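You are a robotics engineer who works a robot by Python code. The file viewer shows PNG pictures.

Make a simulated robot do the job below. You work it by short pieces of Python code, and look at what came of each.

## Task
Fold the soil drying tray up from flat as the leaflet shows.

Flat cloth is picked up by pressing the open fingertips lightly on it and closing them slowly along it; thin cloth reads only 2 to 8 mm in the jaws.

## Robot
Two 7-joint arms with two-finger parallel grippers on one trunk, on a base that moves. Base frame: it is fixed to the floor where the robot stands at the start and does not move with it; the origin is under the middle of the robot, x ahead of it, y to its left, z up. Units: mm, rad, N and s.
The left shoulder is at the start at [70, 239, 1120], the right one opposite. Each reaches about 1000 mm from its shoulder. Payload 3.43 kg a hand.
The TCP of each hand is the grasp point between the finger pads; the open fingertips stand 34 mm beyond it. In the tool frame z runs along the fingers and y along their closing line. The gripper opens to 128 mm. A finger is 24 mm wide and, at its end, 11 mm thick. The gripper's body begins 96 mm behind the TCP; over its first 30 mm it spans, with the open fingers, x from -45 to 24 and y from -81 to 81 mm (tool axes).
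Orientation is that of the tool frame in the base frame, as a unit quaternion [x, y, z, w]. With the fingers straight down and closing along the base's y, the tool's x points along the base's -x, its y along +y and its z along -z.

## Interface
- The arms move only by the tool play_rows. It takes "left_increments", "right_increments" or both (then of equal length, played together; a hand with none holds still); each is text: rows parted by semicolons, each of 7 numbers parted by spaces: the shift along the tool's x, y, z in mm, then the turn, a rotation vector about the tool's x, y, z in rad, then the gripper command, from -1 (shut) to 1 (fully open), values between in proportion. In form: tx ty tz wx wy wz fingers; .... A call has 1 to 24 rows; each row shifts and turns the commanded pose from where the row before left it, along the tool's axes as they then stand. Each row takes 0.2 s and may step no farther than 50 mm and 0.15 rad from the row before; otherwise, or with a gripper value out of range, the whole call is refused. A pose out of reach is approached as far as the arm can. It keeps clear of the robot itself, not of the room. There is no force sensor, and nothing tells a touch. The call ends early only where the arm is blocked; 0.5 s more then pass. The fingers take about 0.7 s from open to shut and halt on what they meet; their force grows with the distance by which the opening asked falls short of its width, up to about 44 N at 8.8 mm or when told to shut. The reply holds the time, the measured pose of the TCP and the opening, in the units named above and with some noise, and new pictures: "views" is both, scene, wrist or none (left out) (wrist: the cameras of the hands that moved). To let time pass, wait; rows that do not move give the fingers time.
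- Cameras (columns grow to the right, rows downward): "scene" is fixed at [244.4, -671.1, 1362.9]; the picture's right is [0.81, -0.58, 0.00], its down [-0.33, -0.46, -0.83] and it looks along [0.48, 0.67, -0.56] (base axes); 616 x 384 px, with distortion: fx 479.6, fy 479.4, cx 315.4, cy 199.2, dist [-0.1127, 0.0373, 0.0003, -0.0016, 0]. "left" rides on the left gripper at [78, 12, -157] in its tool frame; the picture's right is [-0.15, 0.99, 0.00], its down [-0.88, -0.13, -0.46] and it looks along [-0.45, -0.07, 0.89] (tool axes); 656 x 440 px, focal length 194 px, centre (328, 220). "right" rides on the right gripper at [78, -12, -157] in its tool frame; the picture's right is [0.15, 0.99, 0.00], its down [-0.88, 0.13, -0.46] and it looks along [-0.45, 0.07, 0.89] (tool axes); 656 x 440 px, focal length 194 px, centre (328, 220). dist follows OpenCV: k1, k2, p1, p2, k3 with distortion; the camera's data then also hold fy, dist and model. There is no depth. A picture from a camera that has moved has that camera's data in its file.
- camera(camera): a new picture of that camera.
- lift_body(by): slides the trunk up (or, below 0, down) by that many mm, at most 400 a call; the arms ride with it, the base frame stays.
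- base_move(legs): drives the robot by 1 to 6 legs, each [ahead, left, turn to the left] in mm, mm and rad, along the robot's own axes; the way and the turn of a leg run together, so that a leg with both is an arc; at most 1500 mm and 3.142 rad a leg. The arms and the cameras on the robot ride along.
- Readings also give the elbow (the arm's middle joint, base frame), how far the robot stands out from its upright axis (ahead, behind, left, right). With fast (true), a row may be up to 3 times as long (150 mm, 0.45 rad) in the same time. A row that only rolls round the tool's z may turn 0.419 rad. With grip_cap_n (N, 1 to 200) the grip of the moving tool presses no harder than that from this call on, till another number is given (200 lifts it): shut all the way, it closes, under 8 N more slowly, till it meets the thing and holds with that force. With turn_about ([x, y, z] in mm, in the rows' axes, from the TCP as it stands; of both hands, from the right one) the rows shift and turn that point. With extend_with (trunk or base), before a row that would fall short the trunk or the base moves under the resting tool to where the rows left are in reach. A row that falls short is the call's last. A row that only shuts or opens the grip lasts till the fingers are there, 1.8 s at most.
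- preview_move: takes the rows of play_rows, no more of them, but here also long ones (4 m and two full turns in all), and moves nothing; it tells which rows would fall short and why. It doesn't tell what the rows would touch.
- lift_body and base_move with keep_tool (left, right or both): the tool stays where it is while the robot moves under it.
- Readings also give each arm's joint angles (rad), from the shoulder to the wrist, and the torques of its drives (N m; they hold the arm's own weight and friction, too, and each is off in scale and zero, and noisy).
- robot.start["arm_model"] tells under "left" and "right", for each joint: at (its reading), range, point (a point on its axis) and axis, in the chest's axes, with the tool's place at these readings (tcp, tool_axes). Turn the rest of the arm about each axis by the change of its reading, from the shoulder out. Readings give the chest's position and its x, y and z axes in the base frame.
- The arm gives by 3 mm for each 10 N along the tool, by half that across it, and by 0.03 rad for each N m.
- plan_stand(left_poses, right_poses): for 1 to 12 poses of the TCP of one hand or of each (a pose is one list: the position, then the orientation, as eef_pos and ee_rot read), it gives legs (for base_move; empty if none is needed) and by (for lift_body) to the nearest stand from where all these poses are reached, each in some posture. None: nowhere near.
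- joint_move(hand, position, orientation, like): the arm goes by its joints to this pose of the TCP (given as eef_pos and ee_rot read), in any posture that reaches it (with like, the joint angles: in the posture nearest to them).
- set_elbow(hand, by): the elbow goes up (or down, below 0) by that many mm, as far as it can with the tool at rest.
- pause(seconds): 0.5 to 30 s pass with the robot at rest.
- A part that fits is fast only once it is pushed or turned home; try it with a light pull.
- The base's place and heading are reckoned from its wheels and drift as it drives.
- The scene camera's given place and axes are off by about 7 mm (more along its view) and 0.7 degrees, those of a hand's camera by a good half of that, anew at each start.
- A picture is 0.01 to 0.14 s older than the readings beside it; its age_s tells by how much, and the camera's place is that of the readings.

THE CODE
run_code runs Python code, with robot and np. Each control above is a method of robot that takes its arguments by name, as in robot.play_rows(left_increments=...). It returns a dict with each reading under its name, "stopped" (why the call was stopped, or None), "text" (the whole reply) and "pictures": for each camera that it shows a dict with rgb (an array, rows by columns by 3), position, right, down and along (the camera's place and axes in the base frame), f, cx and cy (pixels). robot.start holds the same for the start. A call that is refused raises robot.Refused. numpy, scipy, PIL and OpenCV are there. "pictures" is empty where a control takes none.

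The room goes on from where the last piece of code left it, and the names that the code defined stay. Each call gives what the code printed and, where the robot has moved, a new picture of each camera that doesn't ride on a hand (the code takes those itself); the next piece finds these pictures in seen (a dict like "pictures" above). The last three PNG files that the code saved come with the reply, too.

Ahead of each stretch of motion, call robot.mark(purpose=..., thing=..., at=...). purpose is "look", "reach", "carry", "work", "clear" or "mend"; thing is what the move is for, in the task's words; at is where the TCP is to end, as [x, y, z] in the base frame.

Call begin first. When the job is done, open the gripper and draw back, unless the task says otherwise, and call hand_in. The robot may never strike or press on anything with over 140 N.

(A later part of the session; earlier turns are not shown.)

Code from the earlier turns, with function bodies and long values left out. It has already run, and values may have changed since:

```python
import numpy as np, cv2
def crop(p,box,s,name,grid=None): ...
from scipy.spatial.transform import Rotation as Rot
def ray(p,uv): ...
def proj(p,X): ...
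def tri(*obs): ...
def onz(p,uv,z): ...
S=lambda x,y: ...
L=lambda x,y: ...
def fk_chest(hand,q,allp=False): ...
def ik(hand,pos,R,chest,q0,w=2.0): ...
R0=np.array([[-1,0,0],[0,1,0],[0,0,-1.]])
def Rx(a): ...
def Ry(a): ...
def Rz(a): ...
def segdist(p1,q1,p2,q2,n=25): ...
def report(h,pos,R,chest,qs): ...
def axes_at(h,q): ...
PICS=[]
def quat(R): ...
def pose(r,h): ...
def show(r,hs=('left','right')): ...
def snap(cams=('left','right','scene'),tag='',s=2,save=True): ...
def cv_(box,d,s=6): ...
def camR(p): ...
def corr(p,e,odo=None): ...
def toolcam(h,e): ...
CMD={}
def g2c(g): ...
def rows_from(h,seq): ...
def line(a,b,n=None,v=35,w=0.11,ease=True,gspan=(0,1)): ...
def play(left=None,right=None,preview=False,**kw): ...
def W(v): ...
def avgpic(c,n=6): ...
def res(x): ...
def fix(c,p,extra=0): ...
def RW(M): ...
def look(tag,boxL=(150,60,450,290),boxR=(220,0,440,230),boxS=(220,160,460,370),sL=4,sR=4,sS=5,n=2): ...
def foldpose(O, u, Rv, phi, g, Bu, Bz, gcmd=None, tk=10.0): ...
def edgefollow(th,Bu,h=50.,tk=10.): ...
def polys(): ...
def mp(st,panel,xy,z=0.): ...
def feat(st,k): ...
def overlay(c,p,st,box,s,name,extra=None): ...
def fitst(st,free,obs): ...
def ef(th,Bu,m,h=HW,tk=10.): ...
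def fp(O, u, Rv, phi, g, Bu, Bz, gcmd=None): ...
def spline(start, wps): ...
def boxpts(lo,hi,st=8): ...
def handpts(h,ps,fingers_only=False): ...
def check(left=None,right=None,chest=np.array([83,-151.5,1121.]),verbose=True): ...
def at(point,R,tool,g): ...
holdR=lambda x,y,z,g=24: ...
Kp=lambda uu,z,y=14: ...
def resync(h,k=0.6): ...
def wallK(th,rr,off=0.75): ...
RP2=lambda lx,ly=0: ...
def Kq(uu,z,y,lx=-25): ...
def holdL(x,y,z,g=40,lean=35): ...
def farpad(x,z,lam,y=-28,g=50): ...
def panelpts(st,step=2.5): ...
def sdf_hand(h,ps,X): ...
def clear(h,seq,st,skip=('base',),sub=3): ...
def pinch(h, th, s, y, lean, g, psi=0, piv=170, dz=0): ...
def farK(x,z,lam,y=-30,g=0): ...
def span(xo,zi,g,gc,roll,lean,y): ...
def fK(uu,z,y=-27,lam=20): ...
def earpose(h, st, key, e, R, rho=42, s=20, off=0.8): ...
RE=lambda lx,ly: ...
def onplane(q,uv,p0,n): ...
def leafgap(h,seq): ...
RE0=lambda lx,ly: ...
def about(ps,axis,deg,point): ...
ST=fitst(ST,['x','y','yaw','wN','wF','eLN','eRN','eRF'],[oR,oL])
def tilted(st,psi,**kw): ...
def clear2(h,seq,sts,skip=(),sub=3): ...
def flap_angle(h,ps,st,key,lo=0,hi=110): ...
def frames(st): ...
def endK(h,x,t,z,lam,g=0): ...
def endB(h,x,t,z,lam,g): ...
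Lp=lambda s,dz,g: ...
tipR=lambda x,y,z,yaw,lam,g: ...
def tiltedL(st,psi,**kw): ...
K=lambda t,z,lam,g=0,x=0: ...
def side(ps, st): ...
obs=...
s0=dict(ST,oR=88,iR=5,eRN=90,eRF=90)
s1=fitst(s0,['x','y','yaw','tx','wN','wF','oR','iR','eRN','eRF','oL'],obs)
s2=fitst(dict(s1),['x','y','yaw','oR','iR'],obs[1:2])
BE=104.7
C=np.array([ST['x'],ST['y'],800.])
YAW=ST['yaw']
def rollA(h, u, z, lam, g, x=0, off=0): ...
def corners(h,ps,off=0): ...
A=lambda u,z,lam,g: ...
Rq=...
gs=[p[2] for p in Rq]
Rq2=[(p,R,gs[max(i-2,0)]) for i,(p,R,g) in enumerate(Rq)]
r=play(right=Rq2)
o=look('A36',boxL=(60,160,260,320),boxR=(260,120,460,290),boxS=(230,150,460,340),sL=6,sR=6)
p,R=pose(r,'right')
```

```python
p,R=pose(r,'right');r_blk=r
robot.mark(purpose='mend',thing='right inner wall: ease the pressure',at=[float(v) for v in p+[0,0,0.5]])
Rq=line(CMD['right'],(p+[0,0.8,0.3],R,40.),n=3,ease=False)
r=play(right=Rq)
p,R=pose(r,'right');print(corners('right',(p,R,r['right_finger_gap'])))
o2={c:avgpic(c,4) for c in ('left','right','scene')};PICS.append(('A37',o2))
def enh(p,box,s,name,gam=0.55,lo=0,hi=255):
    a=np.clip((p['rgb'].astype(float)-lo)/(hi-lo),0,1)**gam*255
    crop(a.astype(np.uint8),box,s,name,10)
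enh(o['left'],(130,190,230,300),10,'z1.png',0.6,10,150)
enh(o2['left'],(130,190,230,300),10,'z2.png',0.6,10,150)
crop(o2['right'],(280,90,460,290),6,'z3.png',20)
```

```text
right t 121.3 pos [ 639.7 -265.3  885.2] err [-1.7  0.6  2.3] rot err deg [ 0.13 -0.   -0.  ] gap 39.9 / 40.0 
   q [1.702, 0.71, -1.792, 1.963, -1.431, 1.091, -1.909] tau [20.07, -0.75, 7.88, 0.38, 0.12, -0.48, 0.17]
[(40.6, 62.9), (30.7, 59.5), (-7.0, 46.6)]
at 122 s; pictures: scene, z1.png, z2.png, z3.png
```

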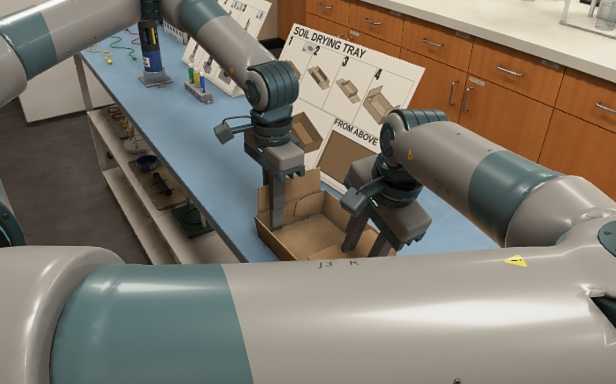

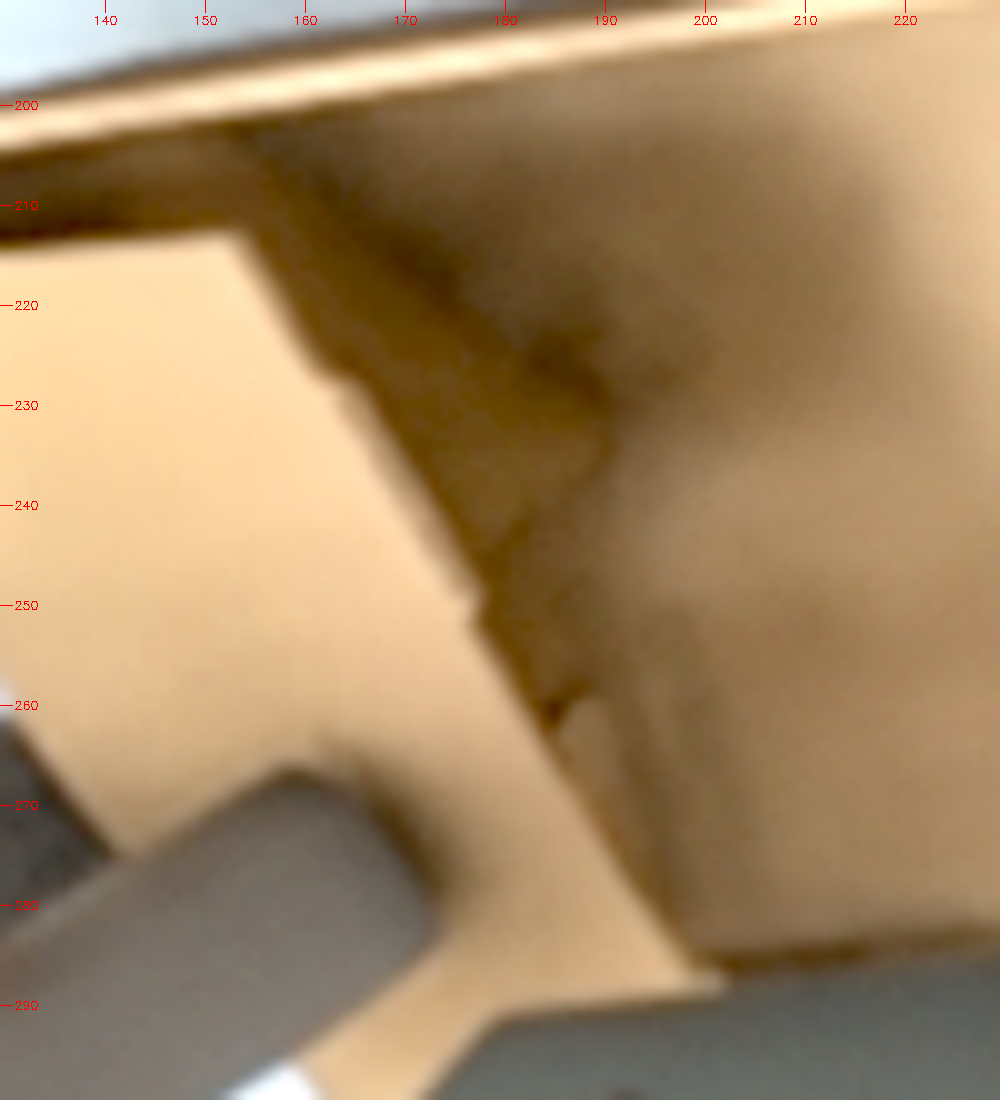

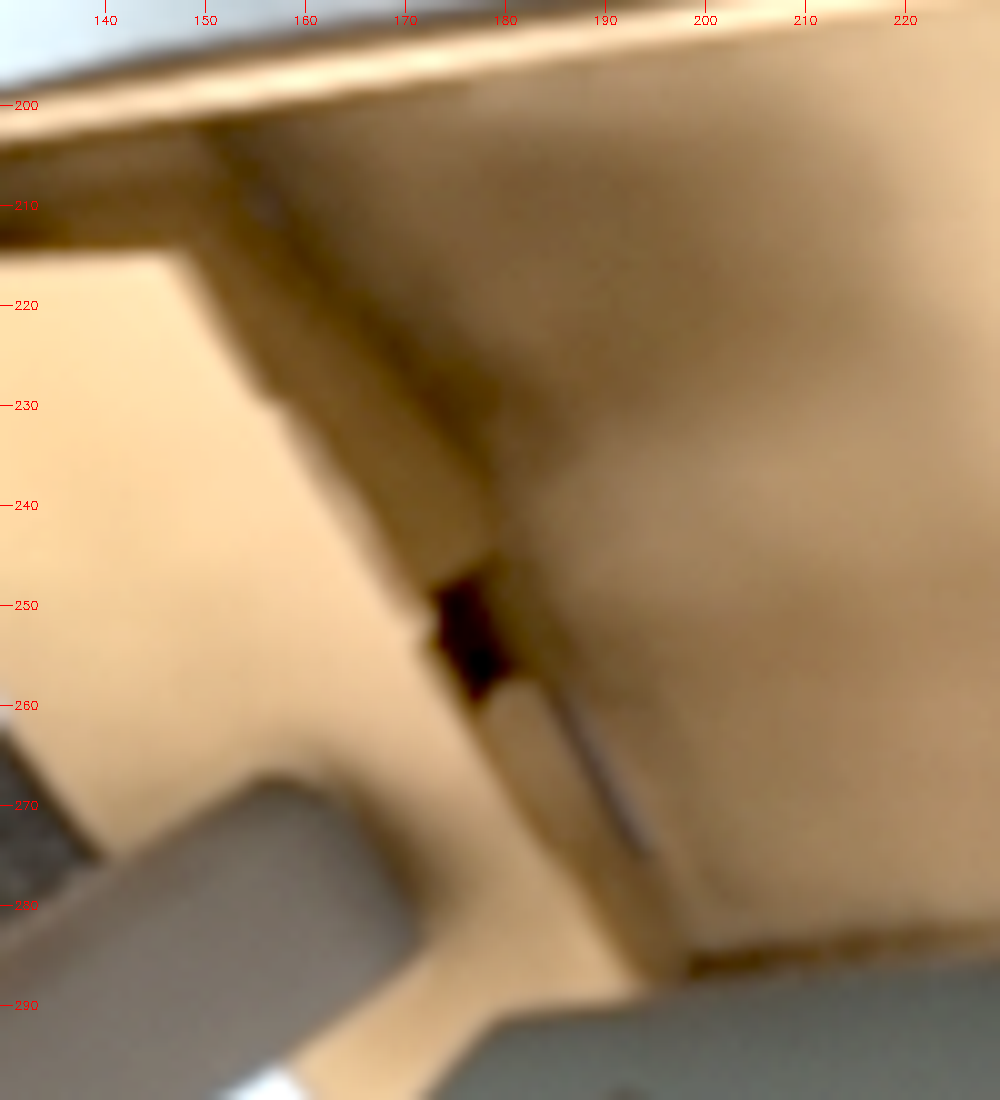

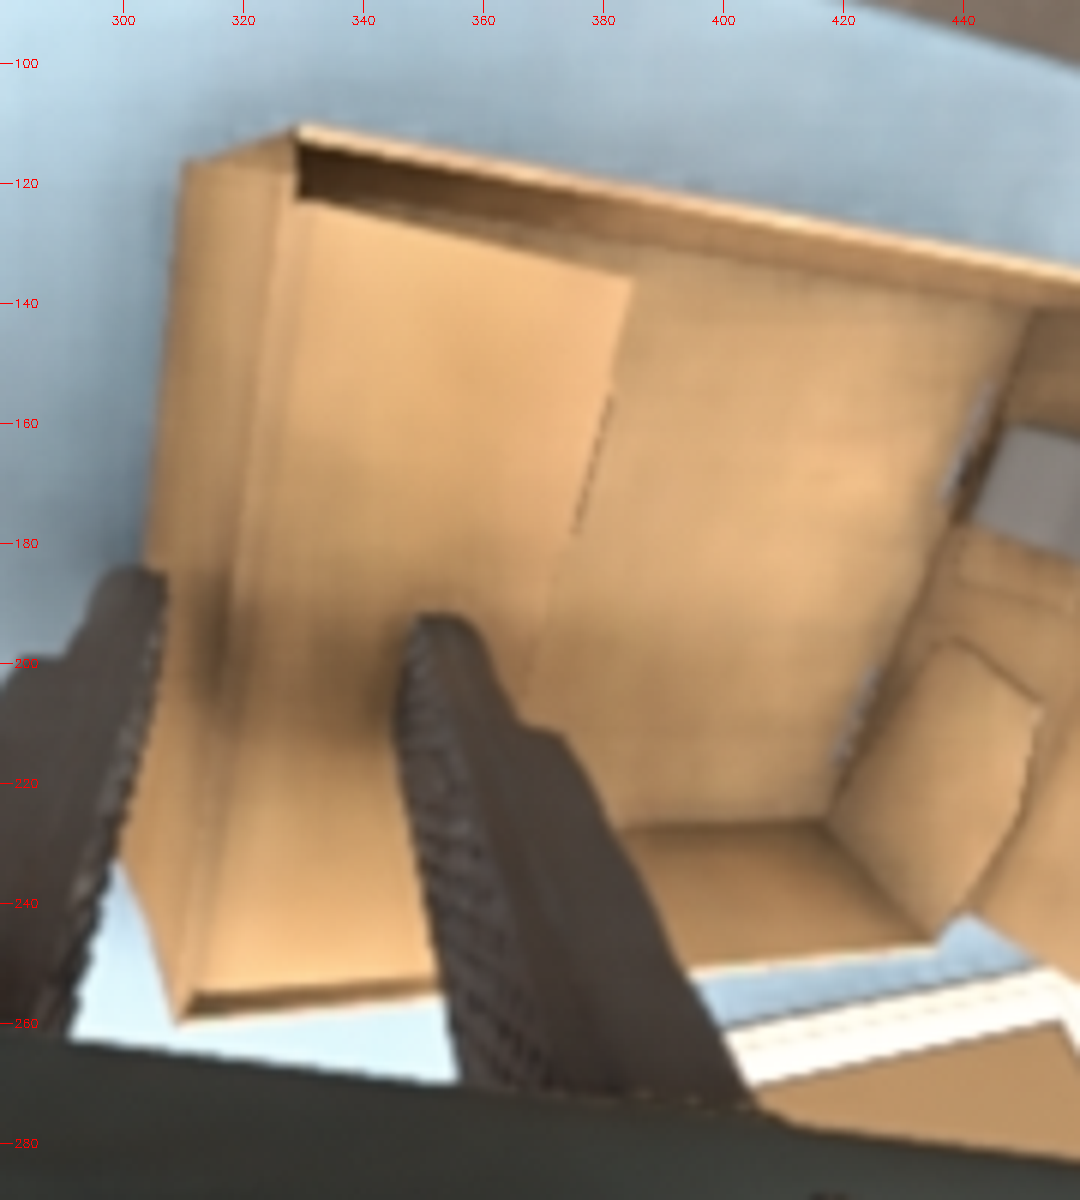

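```python
crop(o['right'],(280,90,460,290),6,'z3.png',20)
obsB=[('left',o['left'],{**cv_((60,160),{'wRN':(200,290),'jRN':(242,348),'iRN':(565,321)},6),**cv_((130,190),{'dRN':(600,440),'dRF':(570,700)},10)}),
      ('right',o['right'],cv_((260,120),{'iRN':(762,97),'jRN':(445,20),'jRF':(335,817),'wRF':(308,852),'wLF':(1072,765),'bLF':(957,642),'bRF':(245,678)},6)),
      ('scene',o['scene'],cv_((230,150),{'iRN':(387,543),'iRF':(697,398),'wLN':(121,335),'wLF':(473,204),'bLF':(456,313)},5))]
sB=fitst(dict(ST,oR=90,iR=90,bR=45,eRN=115,eRF=100,wF=83),['x','y','yaw','tx','wN','wF','oR','iR','bR','eRN','eRF'],obsB)
for k in ('cRN','cRF','jRN','iRN','oRN'): 
    v=Rz(-YAW)@(feat(sB,k)-C);print(k,'x',v[0].round(1),'u',(BE+v[1]).round(1),'z',v[2].round(1))
overlay('left',o['left'],sB,(85,190,225,300),8,'ovL.png')
overlay('right',o['right'],sB,(290,95,450,270),6,'ovR.png')
```

```text
{'x': 643.3, 'y': -159.3, 'yaw': -0.7, 'wN': 84.5, 'eRN': 125.0, 'eLN': 90.0, 'wF': 79.5, 'eRF': 109.3, 'eLF': 92.0, 'oL': 90.0, 'iL': 0.0, 'oR': 92.7, 'iR': 85.8, 'bR': 70.7, 'tx': -0.2} rms px 0.8 max 1.6
cRN x -43.1 u 26.4 z 50.4
cRF x 43.4 u 17.8 z 53.6
jRN x -67.5 u 8.4 z 53.9
iRN x -65.3 u 58.5 z 55.1
oRN x -70.4 u 3.9 z 52.6
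at 122 s; pictures: z3.png, ovL.png, ovR.png
```

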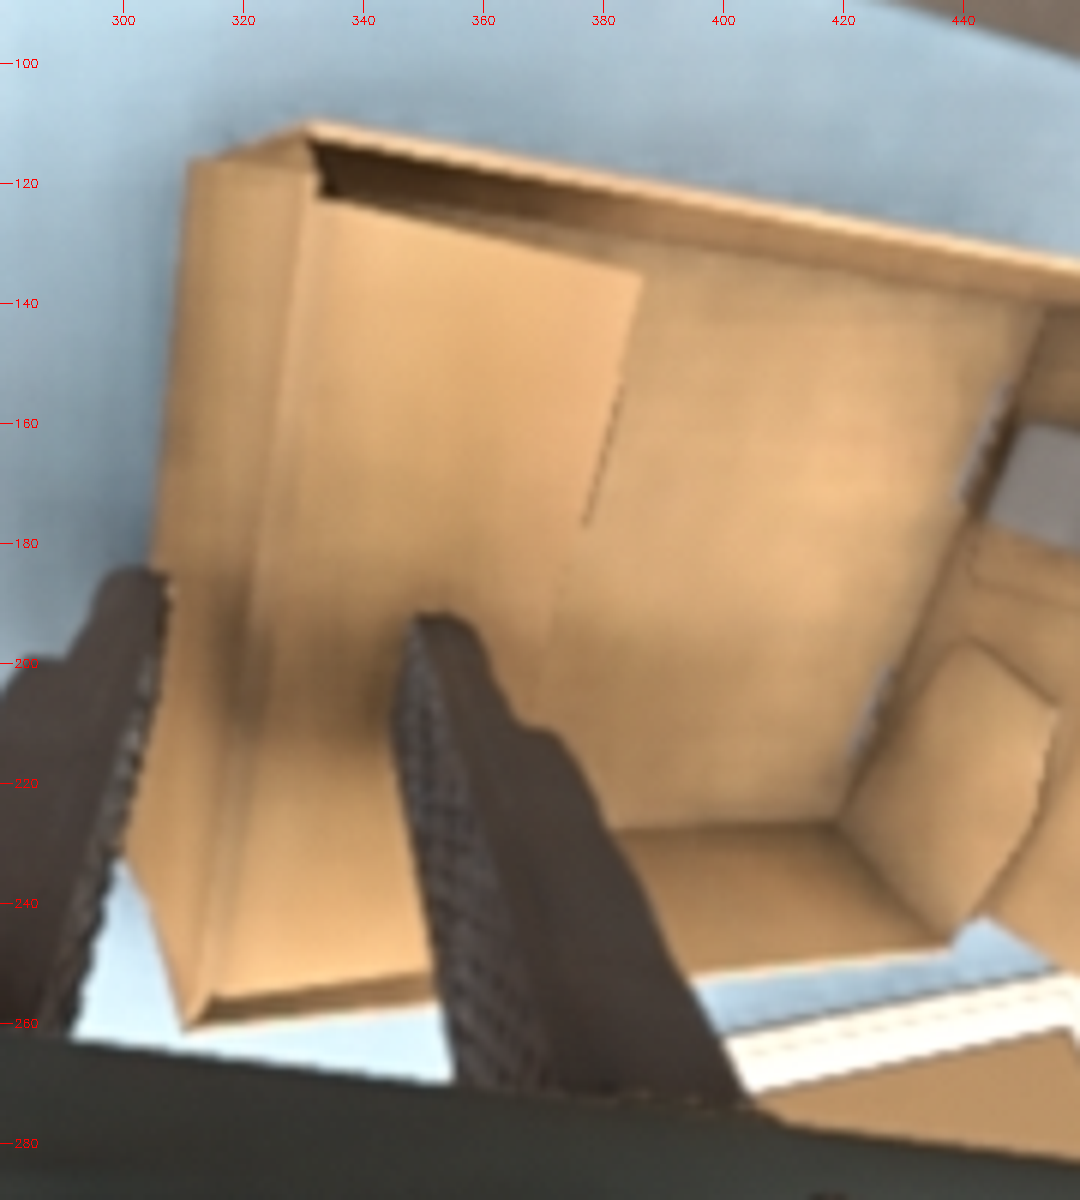

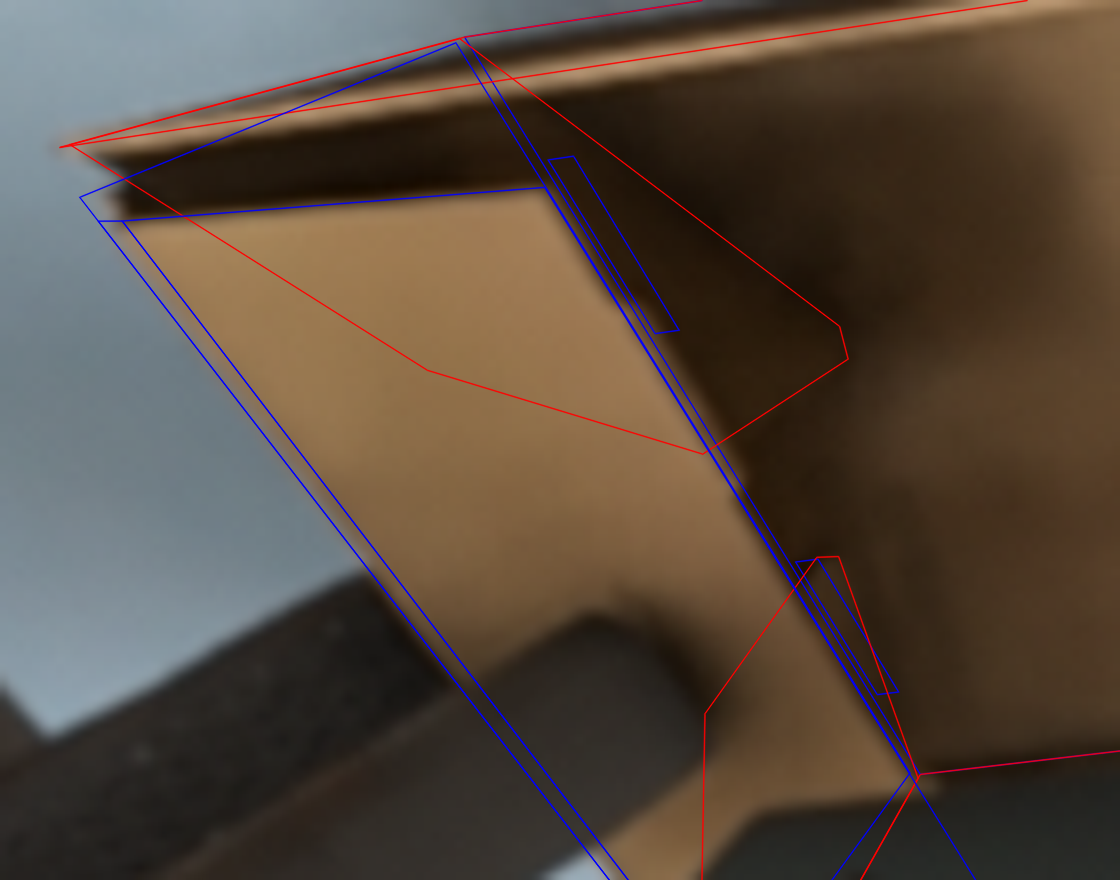

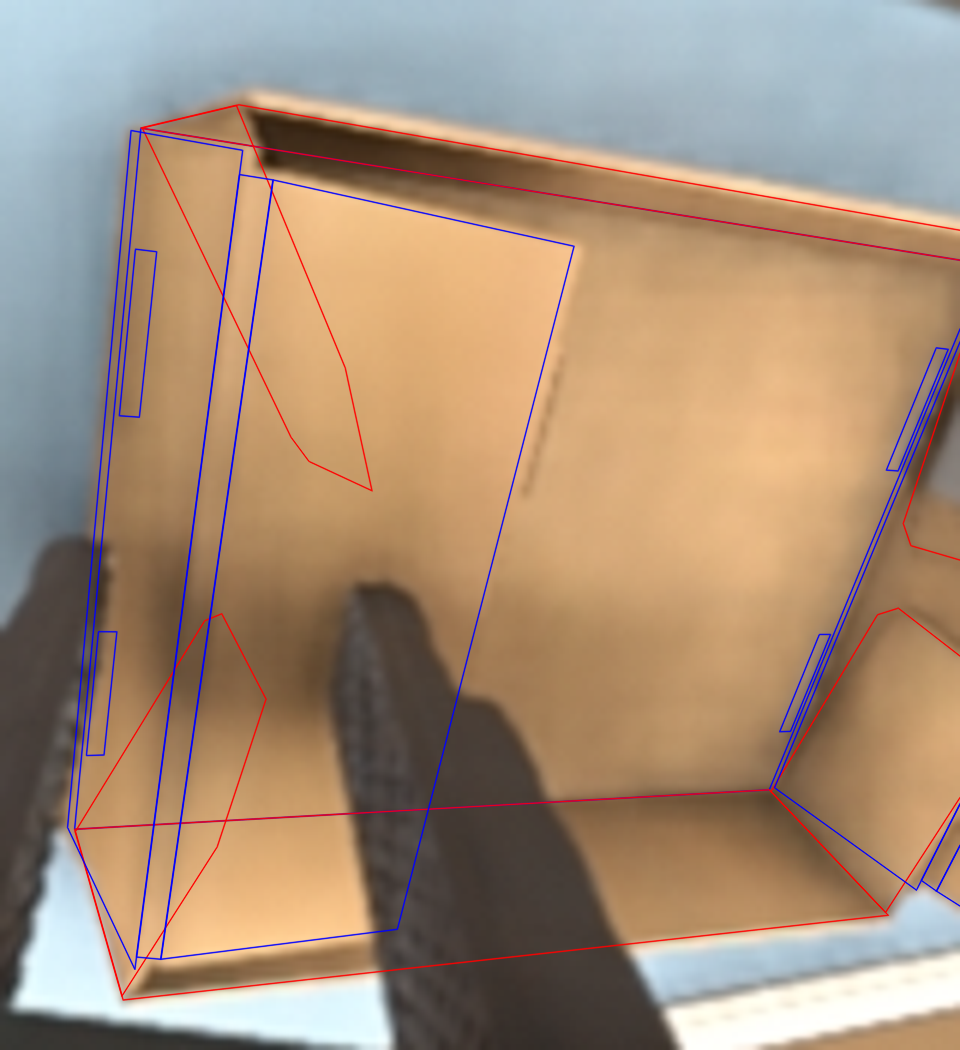

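```python
ST.update(x=643.5,y=-160,yaw=-1.0,wN=80,wF=76,eRN=100,eRF=95,oR=90,iR=82,bR=55,oL=58,iL=5,eLN=81,eLF=81)
C=np.array([ST['x'],ST['y'],800.]);YAW=ST['yaw'];eX=RW(np.eye(3))[:,0];eY=RW(np.eye(3))[:,1]
def earsL(xc,y,z,g,lean=12,yaw=90):return at(W([xc,y,z]),RW(Rx(-lean)@Rz(yaw)@R0),(0,0,34),g)
p,R=pose(r,'left');L0=(p+[0,0,0.3],CMD['left'][1],128.)
print('tips now',(Rz(-YAW)@(p+R@np.array([0,0,34])-C)).round(1))
mv=spline(L0,[(2,earsL(-31,108,50,128,1,0)),(5,earsL(-22,112,108,128,4,12)),(9,earsL(-8,112,112,128,8,45)),(13,earsL(0,109,86,104,11,78)),(16,earsL(1,107,63,104,12,90))])
mv=[(a,b,128. if i<11 else 104.) for i,(a,b,g) in enumerate(mv)]
Lq=[L0,L0]+mv
check(Lq,None)
for oL in (50,60,70): clear('left',Lq,dict(ST,oL=oL),sub=2)
leafgap('left',Lq)
play(left=Lq,preview=True)
q=np.array(r['left_joint angles']);ch=np.array(r['chest position'])
for ps in mv[::3]:
    q,e1,e2=ik('left',ps[0],ps[1],ch,q);print(q.round(2),round(e1,1),round(e2,3))
```

```text
tips now [-35.  103.6  17.8]
1 gap hands 80 | L [610. -56. 852.] zmin 18.1 step 3 0.0 | R [ 641. -266.  883.] zmin 40.6 step 0 0.0
2 gap hands 80 | L [610. -56. 852.] zmin 18.1 step 0 0.0 | R [ 641. -266.  883.] zmin 40.6 step 0 0.0
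3 gap hands 84 | L [612. -54. 866.] zmin 31.1 step 14 0.007 | R [ 641. -266.  883.] zmin 40.6 step 0 0.0
4 gap hands 88 | L [614. -51. 884.] zmin 48.7 step 19 0.01 | R [ 641. -266.  883.] zmin 40.6 step 0 0.0
5 gap hands 91 | L [617. -49. 906.] zmin 69.9 step 23 0.037 | R [ 641. -266.  883.] zmin 40.6 step 0 0.0
6 gap hands 93 | L [620. -47. 930.] zmin 92.2 step 24 0.083 | R [ 641. -266.  883.] zmin 40.6 step 0 0.0
7 gap hands 95 | L [623. -45. 942.] zmin 102.7 step 13 0.097 | R [ 641. -266.  883.] zmin 40.6 step 0 0.0
8 gap hands 98 | L [627. -44. 944.] zmin 103.1 step 4 0.116 | R [ 641. -266.  883.] zmin 40.6 step 0 0.0
9 gap hands 103 | L [631. -44. 945.] zmin 103.2 step 4 0.148 | R [ 641. -266.  883.] zmin 40.6 step 0 0.0
10 gap hands 109 | L [635. -43. 945.] zmin 103.4 step 4 0.161 | R [ 641. -266.  883.] zmin 40.6 step 0 0.0
11 gap hands 116 | L [638. -43. 946.] zmin 103.4 step 3 0.154 | R [ 641. -266.  883.] zmin 40.6 step 0 0.0
12 gap hands 126 | L [640. -43. 943.] zmin 101.0 step 4 0.154 | R [ 641. -266.  883.] zmin 40.6 step 0 0.0
13 gap hands 123 | L [643. -44. 936.] zmin 95.0 step 7 0.161 | R [ 641. -266.  883.] zmin 40.6 step 0 0.0
14 gap hands 118 | L [644. -44. 927.] zmin 88.4 step 9 0.148 | R [ 641. -266.  883.] zmin 40.6 step 0 0.0
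15 gap hands 115 | L [646. -45. 919.] zmin 81.3 step 8 0.115 | R [ 641. -266.  883.] zmin 40.6 step 0 0.0
16 gap hands 112 | L [646. -45. 911.] zmin 73.6 step 9 0.091 | R [ 641. -266.  883.] zmin 40.6 step 0 0.0
17 gap hands 110 | L [646. -46. 902.] zmin 65.4 step 9 0.076 | R [ 641. -266.  883.] zmin 40.6 step 0 0.0
18 gap hands 109 | L [646. -46. 896.] zmin 60.5 step 5 0.043 | R [ 641. -266.  883.] zmin 40.6 step 0 0.0
left 1:-5iL 2:-2iL 3:-1iL 4:2iL 5:4iL 6:4iL 7:14iL 8:19iL 9:20iL 10:19iL 11:19iL 12:17iL 13:16iL 14:22iL 15:26iL 16:23eLF 17:14eLF 18:9eLF
left 1:-8iL 2:14iL 3:15iL 4:18iL 5:20iL 6:20iL 7:19iL 8:18iL 9:14iL 10:12iL 11:11iL 12:8iL 13:0iL 14:5iL 15:11iL 16:14iL 17:14eLF 18:9eLF
left 1:-0iL 2:27wN 3:29wN 4:34wN 5:37iL 6:37iL 7:35iL 8:32iL 9:27iL 10:20iL 11:13iL 12:4iL 13:-2iL 14:-5iL 15:-4iL 16:0iL 17:3iL 18:6iL
leaflet gap [166, 166, 166, 167, 175, 187, 185, 176, 165, 153, 143, 133, 122, 122, 115, 110, 105, 102]
every row is in reach
[ 1.81  0.48 -1.95  1.97 -1.47  1.24 -1.73] 0.0 0.0
[ 1.89  0.53 -1.89  1.95 -1.35  1.28 -1.7 ] 0.0 0.0
[ 1.92  0.56 -1.9   1.92 -1.3   1.25 -1.4 ] 0.0 0.0
[ 1.93  0.57 -1.93  1.9  -1.27  1.18 -0.99] 0.0 0.0
[ 1.91  0.57 -1.98  1.89 -1.28  1.1  -0.59] 0.0 0.0
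[ 1.89  0.57 -2.02  1.89 -1.3   1.04 -0.39] 0.0 0.0
at 122 s; pictures: scene
```

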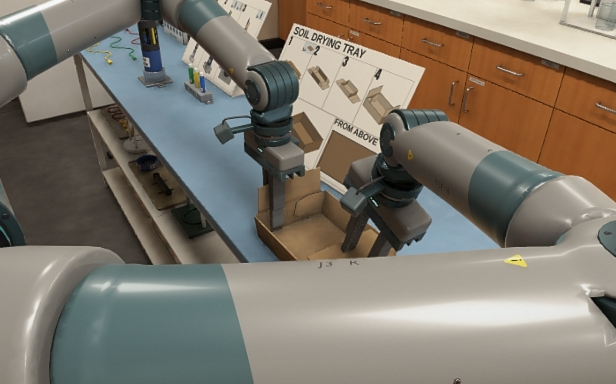

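```python
L1=earsL(-33,111,30,128,1,0)
Lq=line(CMD['left'],L1,n=4);Lq=[(p,R,g) for (p,R,_),g in zip(Lq,(40,80,120,128))]
robot.mark(purpose='mend',thing='long walls of the soil drying tray: let go of the left end wall to draw them upright',at=[float(v) for v in L1[0]])
r=play(left=Lq)
o=look('A38',boxL=(60,140,460,320),boxR=(280,90,540,290),boxS=(210,150,420,280),sL=3,sR=5,sS=6)
```

```text
left t 123.6 pos [611.9 -47.5 861.5] err [-0.55  0.35 -2.49] rot err deg [ 0.31 -0.01 -0.03] gap 127.9 / 128 
   q [1.806, 0.497, -1.955, 1.986, -1.485, 1.232, -1.724] tau [25.05, -3.42, 11.24, -1.2, -0.18, -0.18, 0.17]
at 124 s; pictures: scene, L_A38.png, R_A38.png, S_A38.png
```

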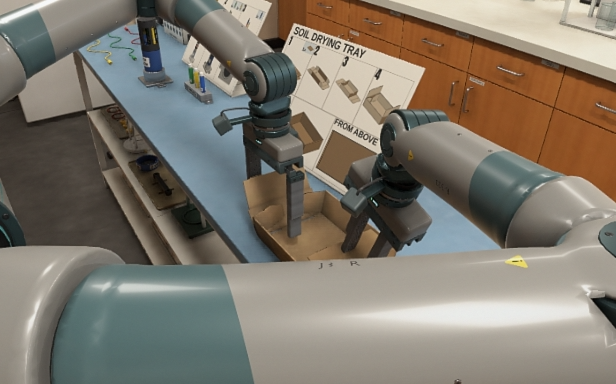

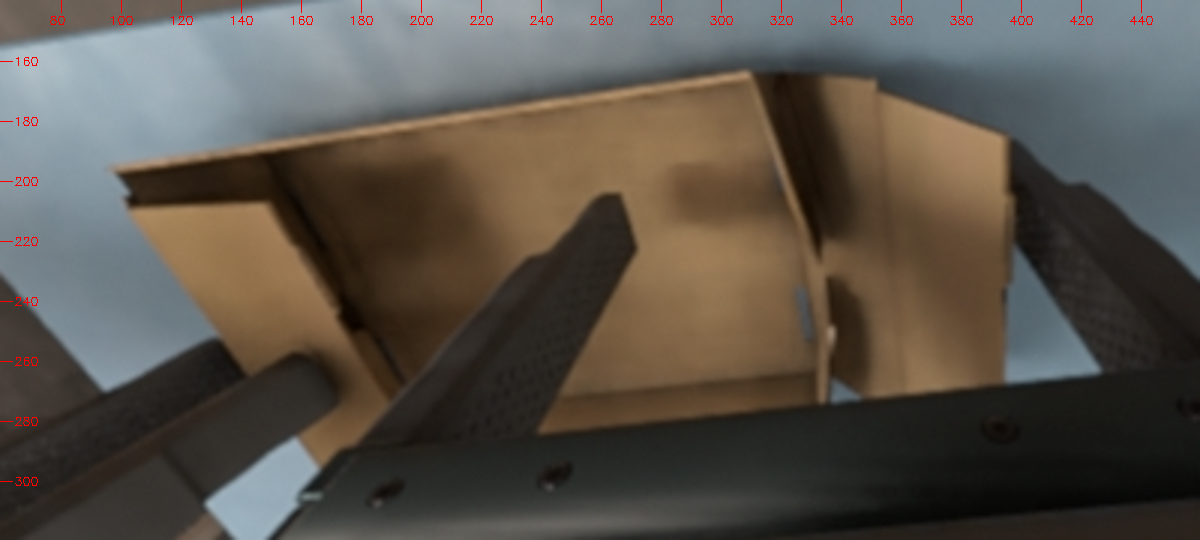

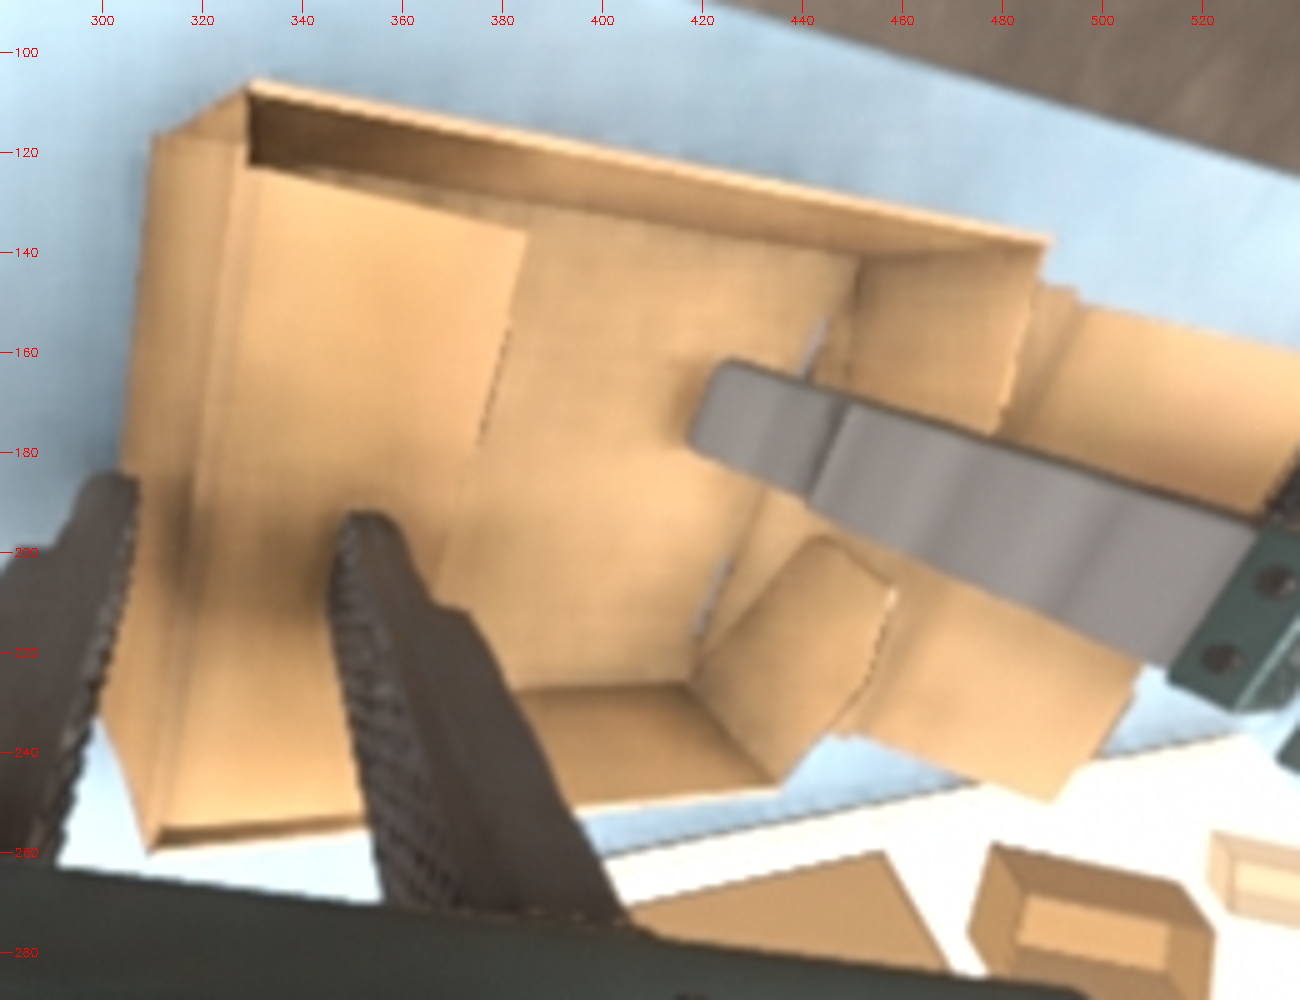

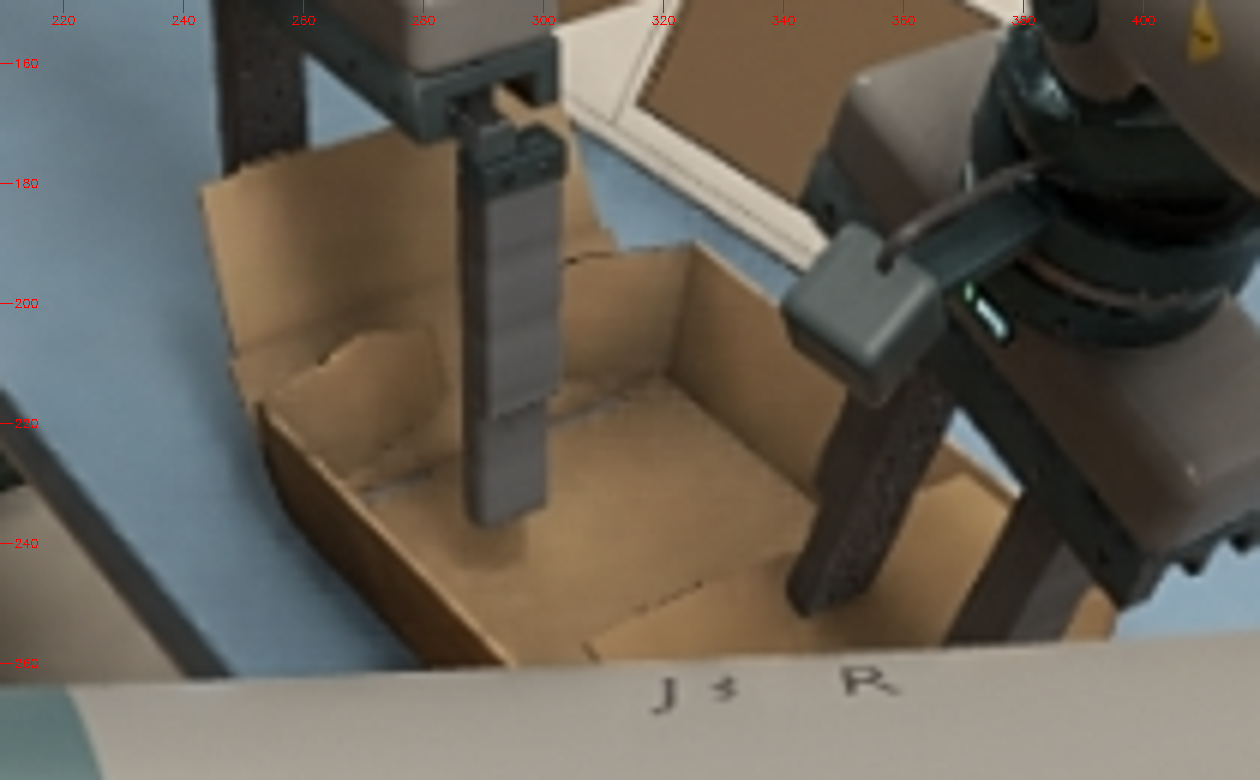

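```python
obs=[('left',o['left'],cv_((60,140),{'wRN':(113,169),'jRN':(130,208),'iRN':(270,203),'wLN':(749,75),'oLN':(876,80),'iLN':(1006,135),'sLF':(805,314),'bLF':(816,372),'eLN':(823,262)},3)),
      ('right',o['right'],cv_((280,90),{'iRN':(527,234),'jRN':(262,166),'jRF':(165,831),'wRF':(151,853),'wRN':(252,84),'wLN':(1050,240),'wLF':(778,785),'bLF':(687,683),'bLN':(860,258),'iLF':(1053,802),'oLN':(1073,288),'eLF':(894,590),'dLF':(826,537),'bRN':(155,136)},5)),
      ('scene',o['scene'],cv_((210,150),{'iLN':(202,190),'oLN':(232,362),'wLN':(260,402),'wLF':(696,243),'bLF':(665,373),'eLN':(432,328),'cLN':(358,336),'iRN':(587,648)},6))]
s1=fitst(dict(ST,oL=55,iL=8),['x','y','yaw','wN','wF','oR','iR','bR','oL','iL','eLN','eLF'],obs)
for k in ('cLN','cLF','iLN','jRN','iRN'): 
    v=Rz(-YAW)@(feat(s1,k)-C);print(k,v.round(1))
overlay('right',o['right'],s1,(290,95,540,270),5,'ovR.png')
overlay('scene',o['scene'],s1,(235,160,400,270),7,'ovS.png')
```

```text
{'x': 642.5, 'y': -160.1, 'yaw': -1.2, 'wN': 80.2, 'eRN': 100.0, 'eLN': 81.3, 'wF': 78.8, 'eRF': 95.0, 'eLF': 75.2, 'oL': 51.7, 'iL': 12.1, 'oR': 94.6, 'iR': 80.8, 'bR': 15.2} rms px 1.06 max 3.3
cLN [-41.2 109.   53.3]
cLF [ 42.1 112.9  53.9]
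iLN [-65.6 161.4  90.1]
jRN [-69.4 -98.9  56.6]
iRN [-66.4 -49.   60.7]
at 124 s; pictures: ovR.png, ovS.png
```

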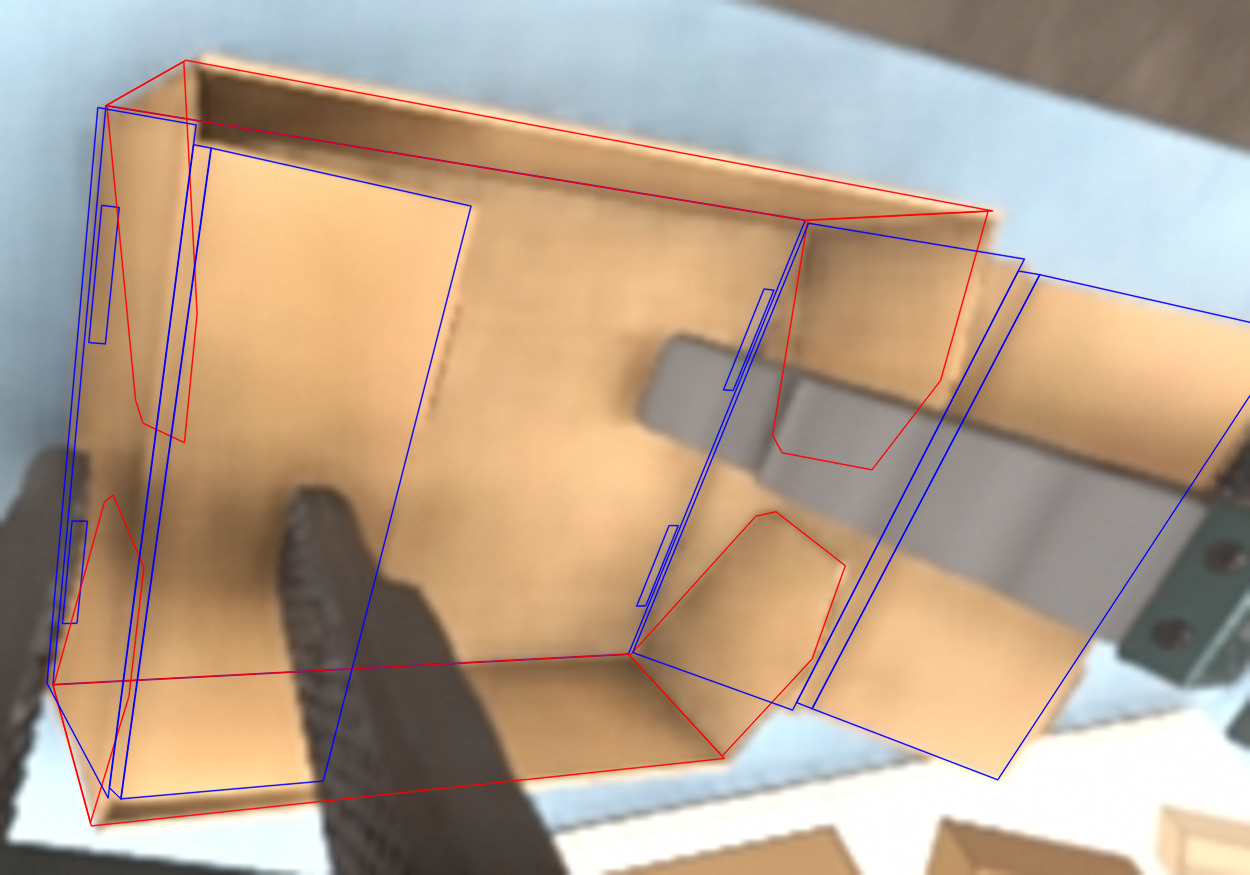

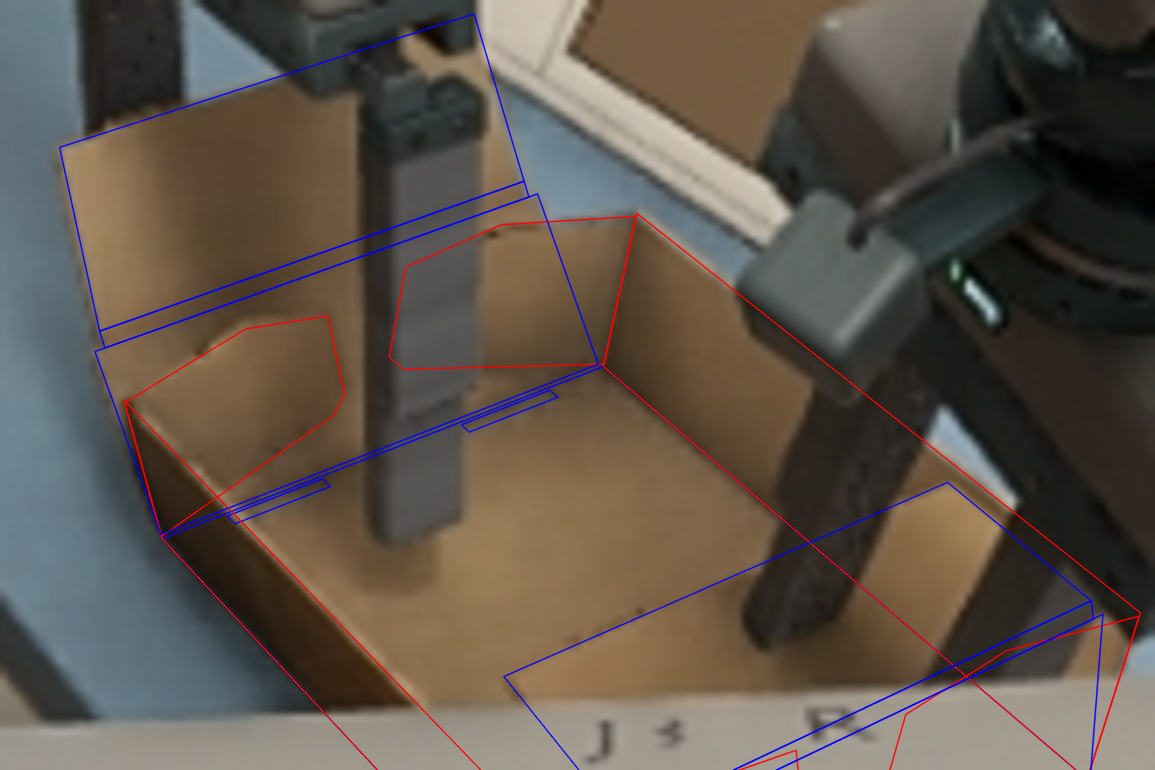

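```python
ST.update(x=642.8,y=-160.1,yaw=-1.2,wN=80.2,wF=78.8,eLN=81,eLF=76,oL=52,iL=12,oR=91,iR=82,bR=41)
C=np.array([ST['x'],ST['y'],800.]);YAW=ST['yaw'];eX=RW(np.eye(3))[:,0];eY=RW(np.eye(3))[:,1]
resync('left',0.6)
mv=spline(CMD['left'],[(2,earsL(-29,114,68,128,2,3)),(4,earsL(-23,113,103,128,4,15)),(8,earsL(-10,108,106,128,8,46)),(12,earsL(-1,107,86,104,11,77)),(15,earsL(0,109,60,104,12,90))])
mv=[(a,b,128. if i<10 else 102.) for i,(a,b,g) in enumerate(mv)]
mx=max(Rot.from_matrix(a[1]@b[1].T).magnitude() for a,b in zip(mv[1:],mv[:-1]));print('max turn',mx)
clear('left',mv,ST,sub=2);leafgap('left',mv)
if mx<0.149:
    robot.mark(purpose='mend',thing='left ears of the soil drying tray, to draw the long walls upright',at=[float(v) for v in mv[-1][0]])
    r=play(left=mv)
    o=look('A39',boxL=(200,60,460,290),boxR=(280,90,560,290),boxS=(210,150,420,280),sL=5,sR=5,sS=6)
else: check(mv,None)
```

```text
max turn 0.14835633170248044
left 1:16iL 2:17iL 3:15iL 4:13iL 5:11iL 6:9iL 7:9iL 8:8iL 9:5iL 10:6iL 11:14iL 12:20iL 13:22iL 14:13eLF 15:7eLF
leaflet gap [168, 174, 184, 181, 171, 161, 151, 142, 132, 123, 124, 118, 112, 106, 102]
left t 127.2 pos [646.1 -44.9 894.9] err [ 0.87 -0.84  1.64] rot err deg [-0.18 -0.13 -0.09] gap 101.9 / 102.0 
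   q [1.894, 0.581, -2.007, 1.916, -1.316, 1.045, -0.38] tau [24.96, -4.2, 11.76, -2.75, -0.02, -0.51, 0.17]
at 127 s; pictures: scene, L_A39.png, R_A39.png, S_A39.png
```

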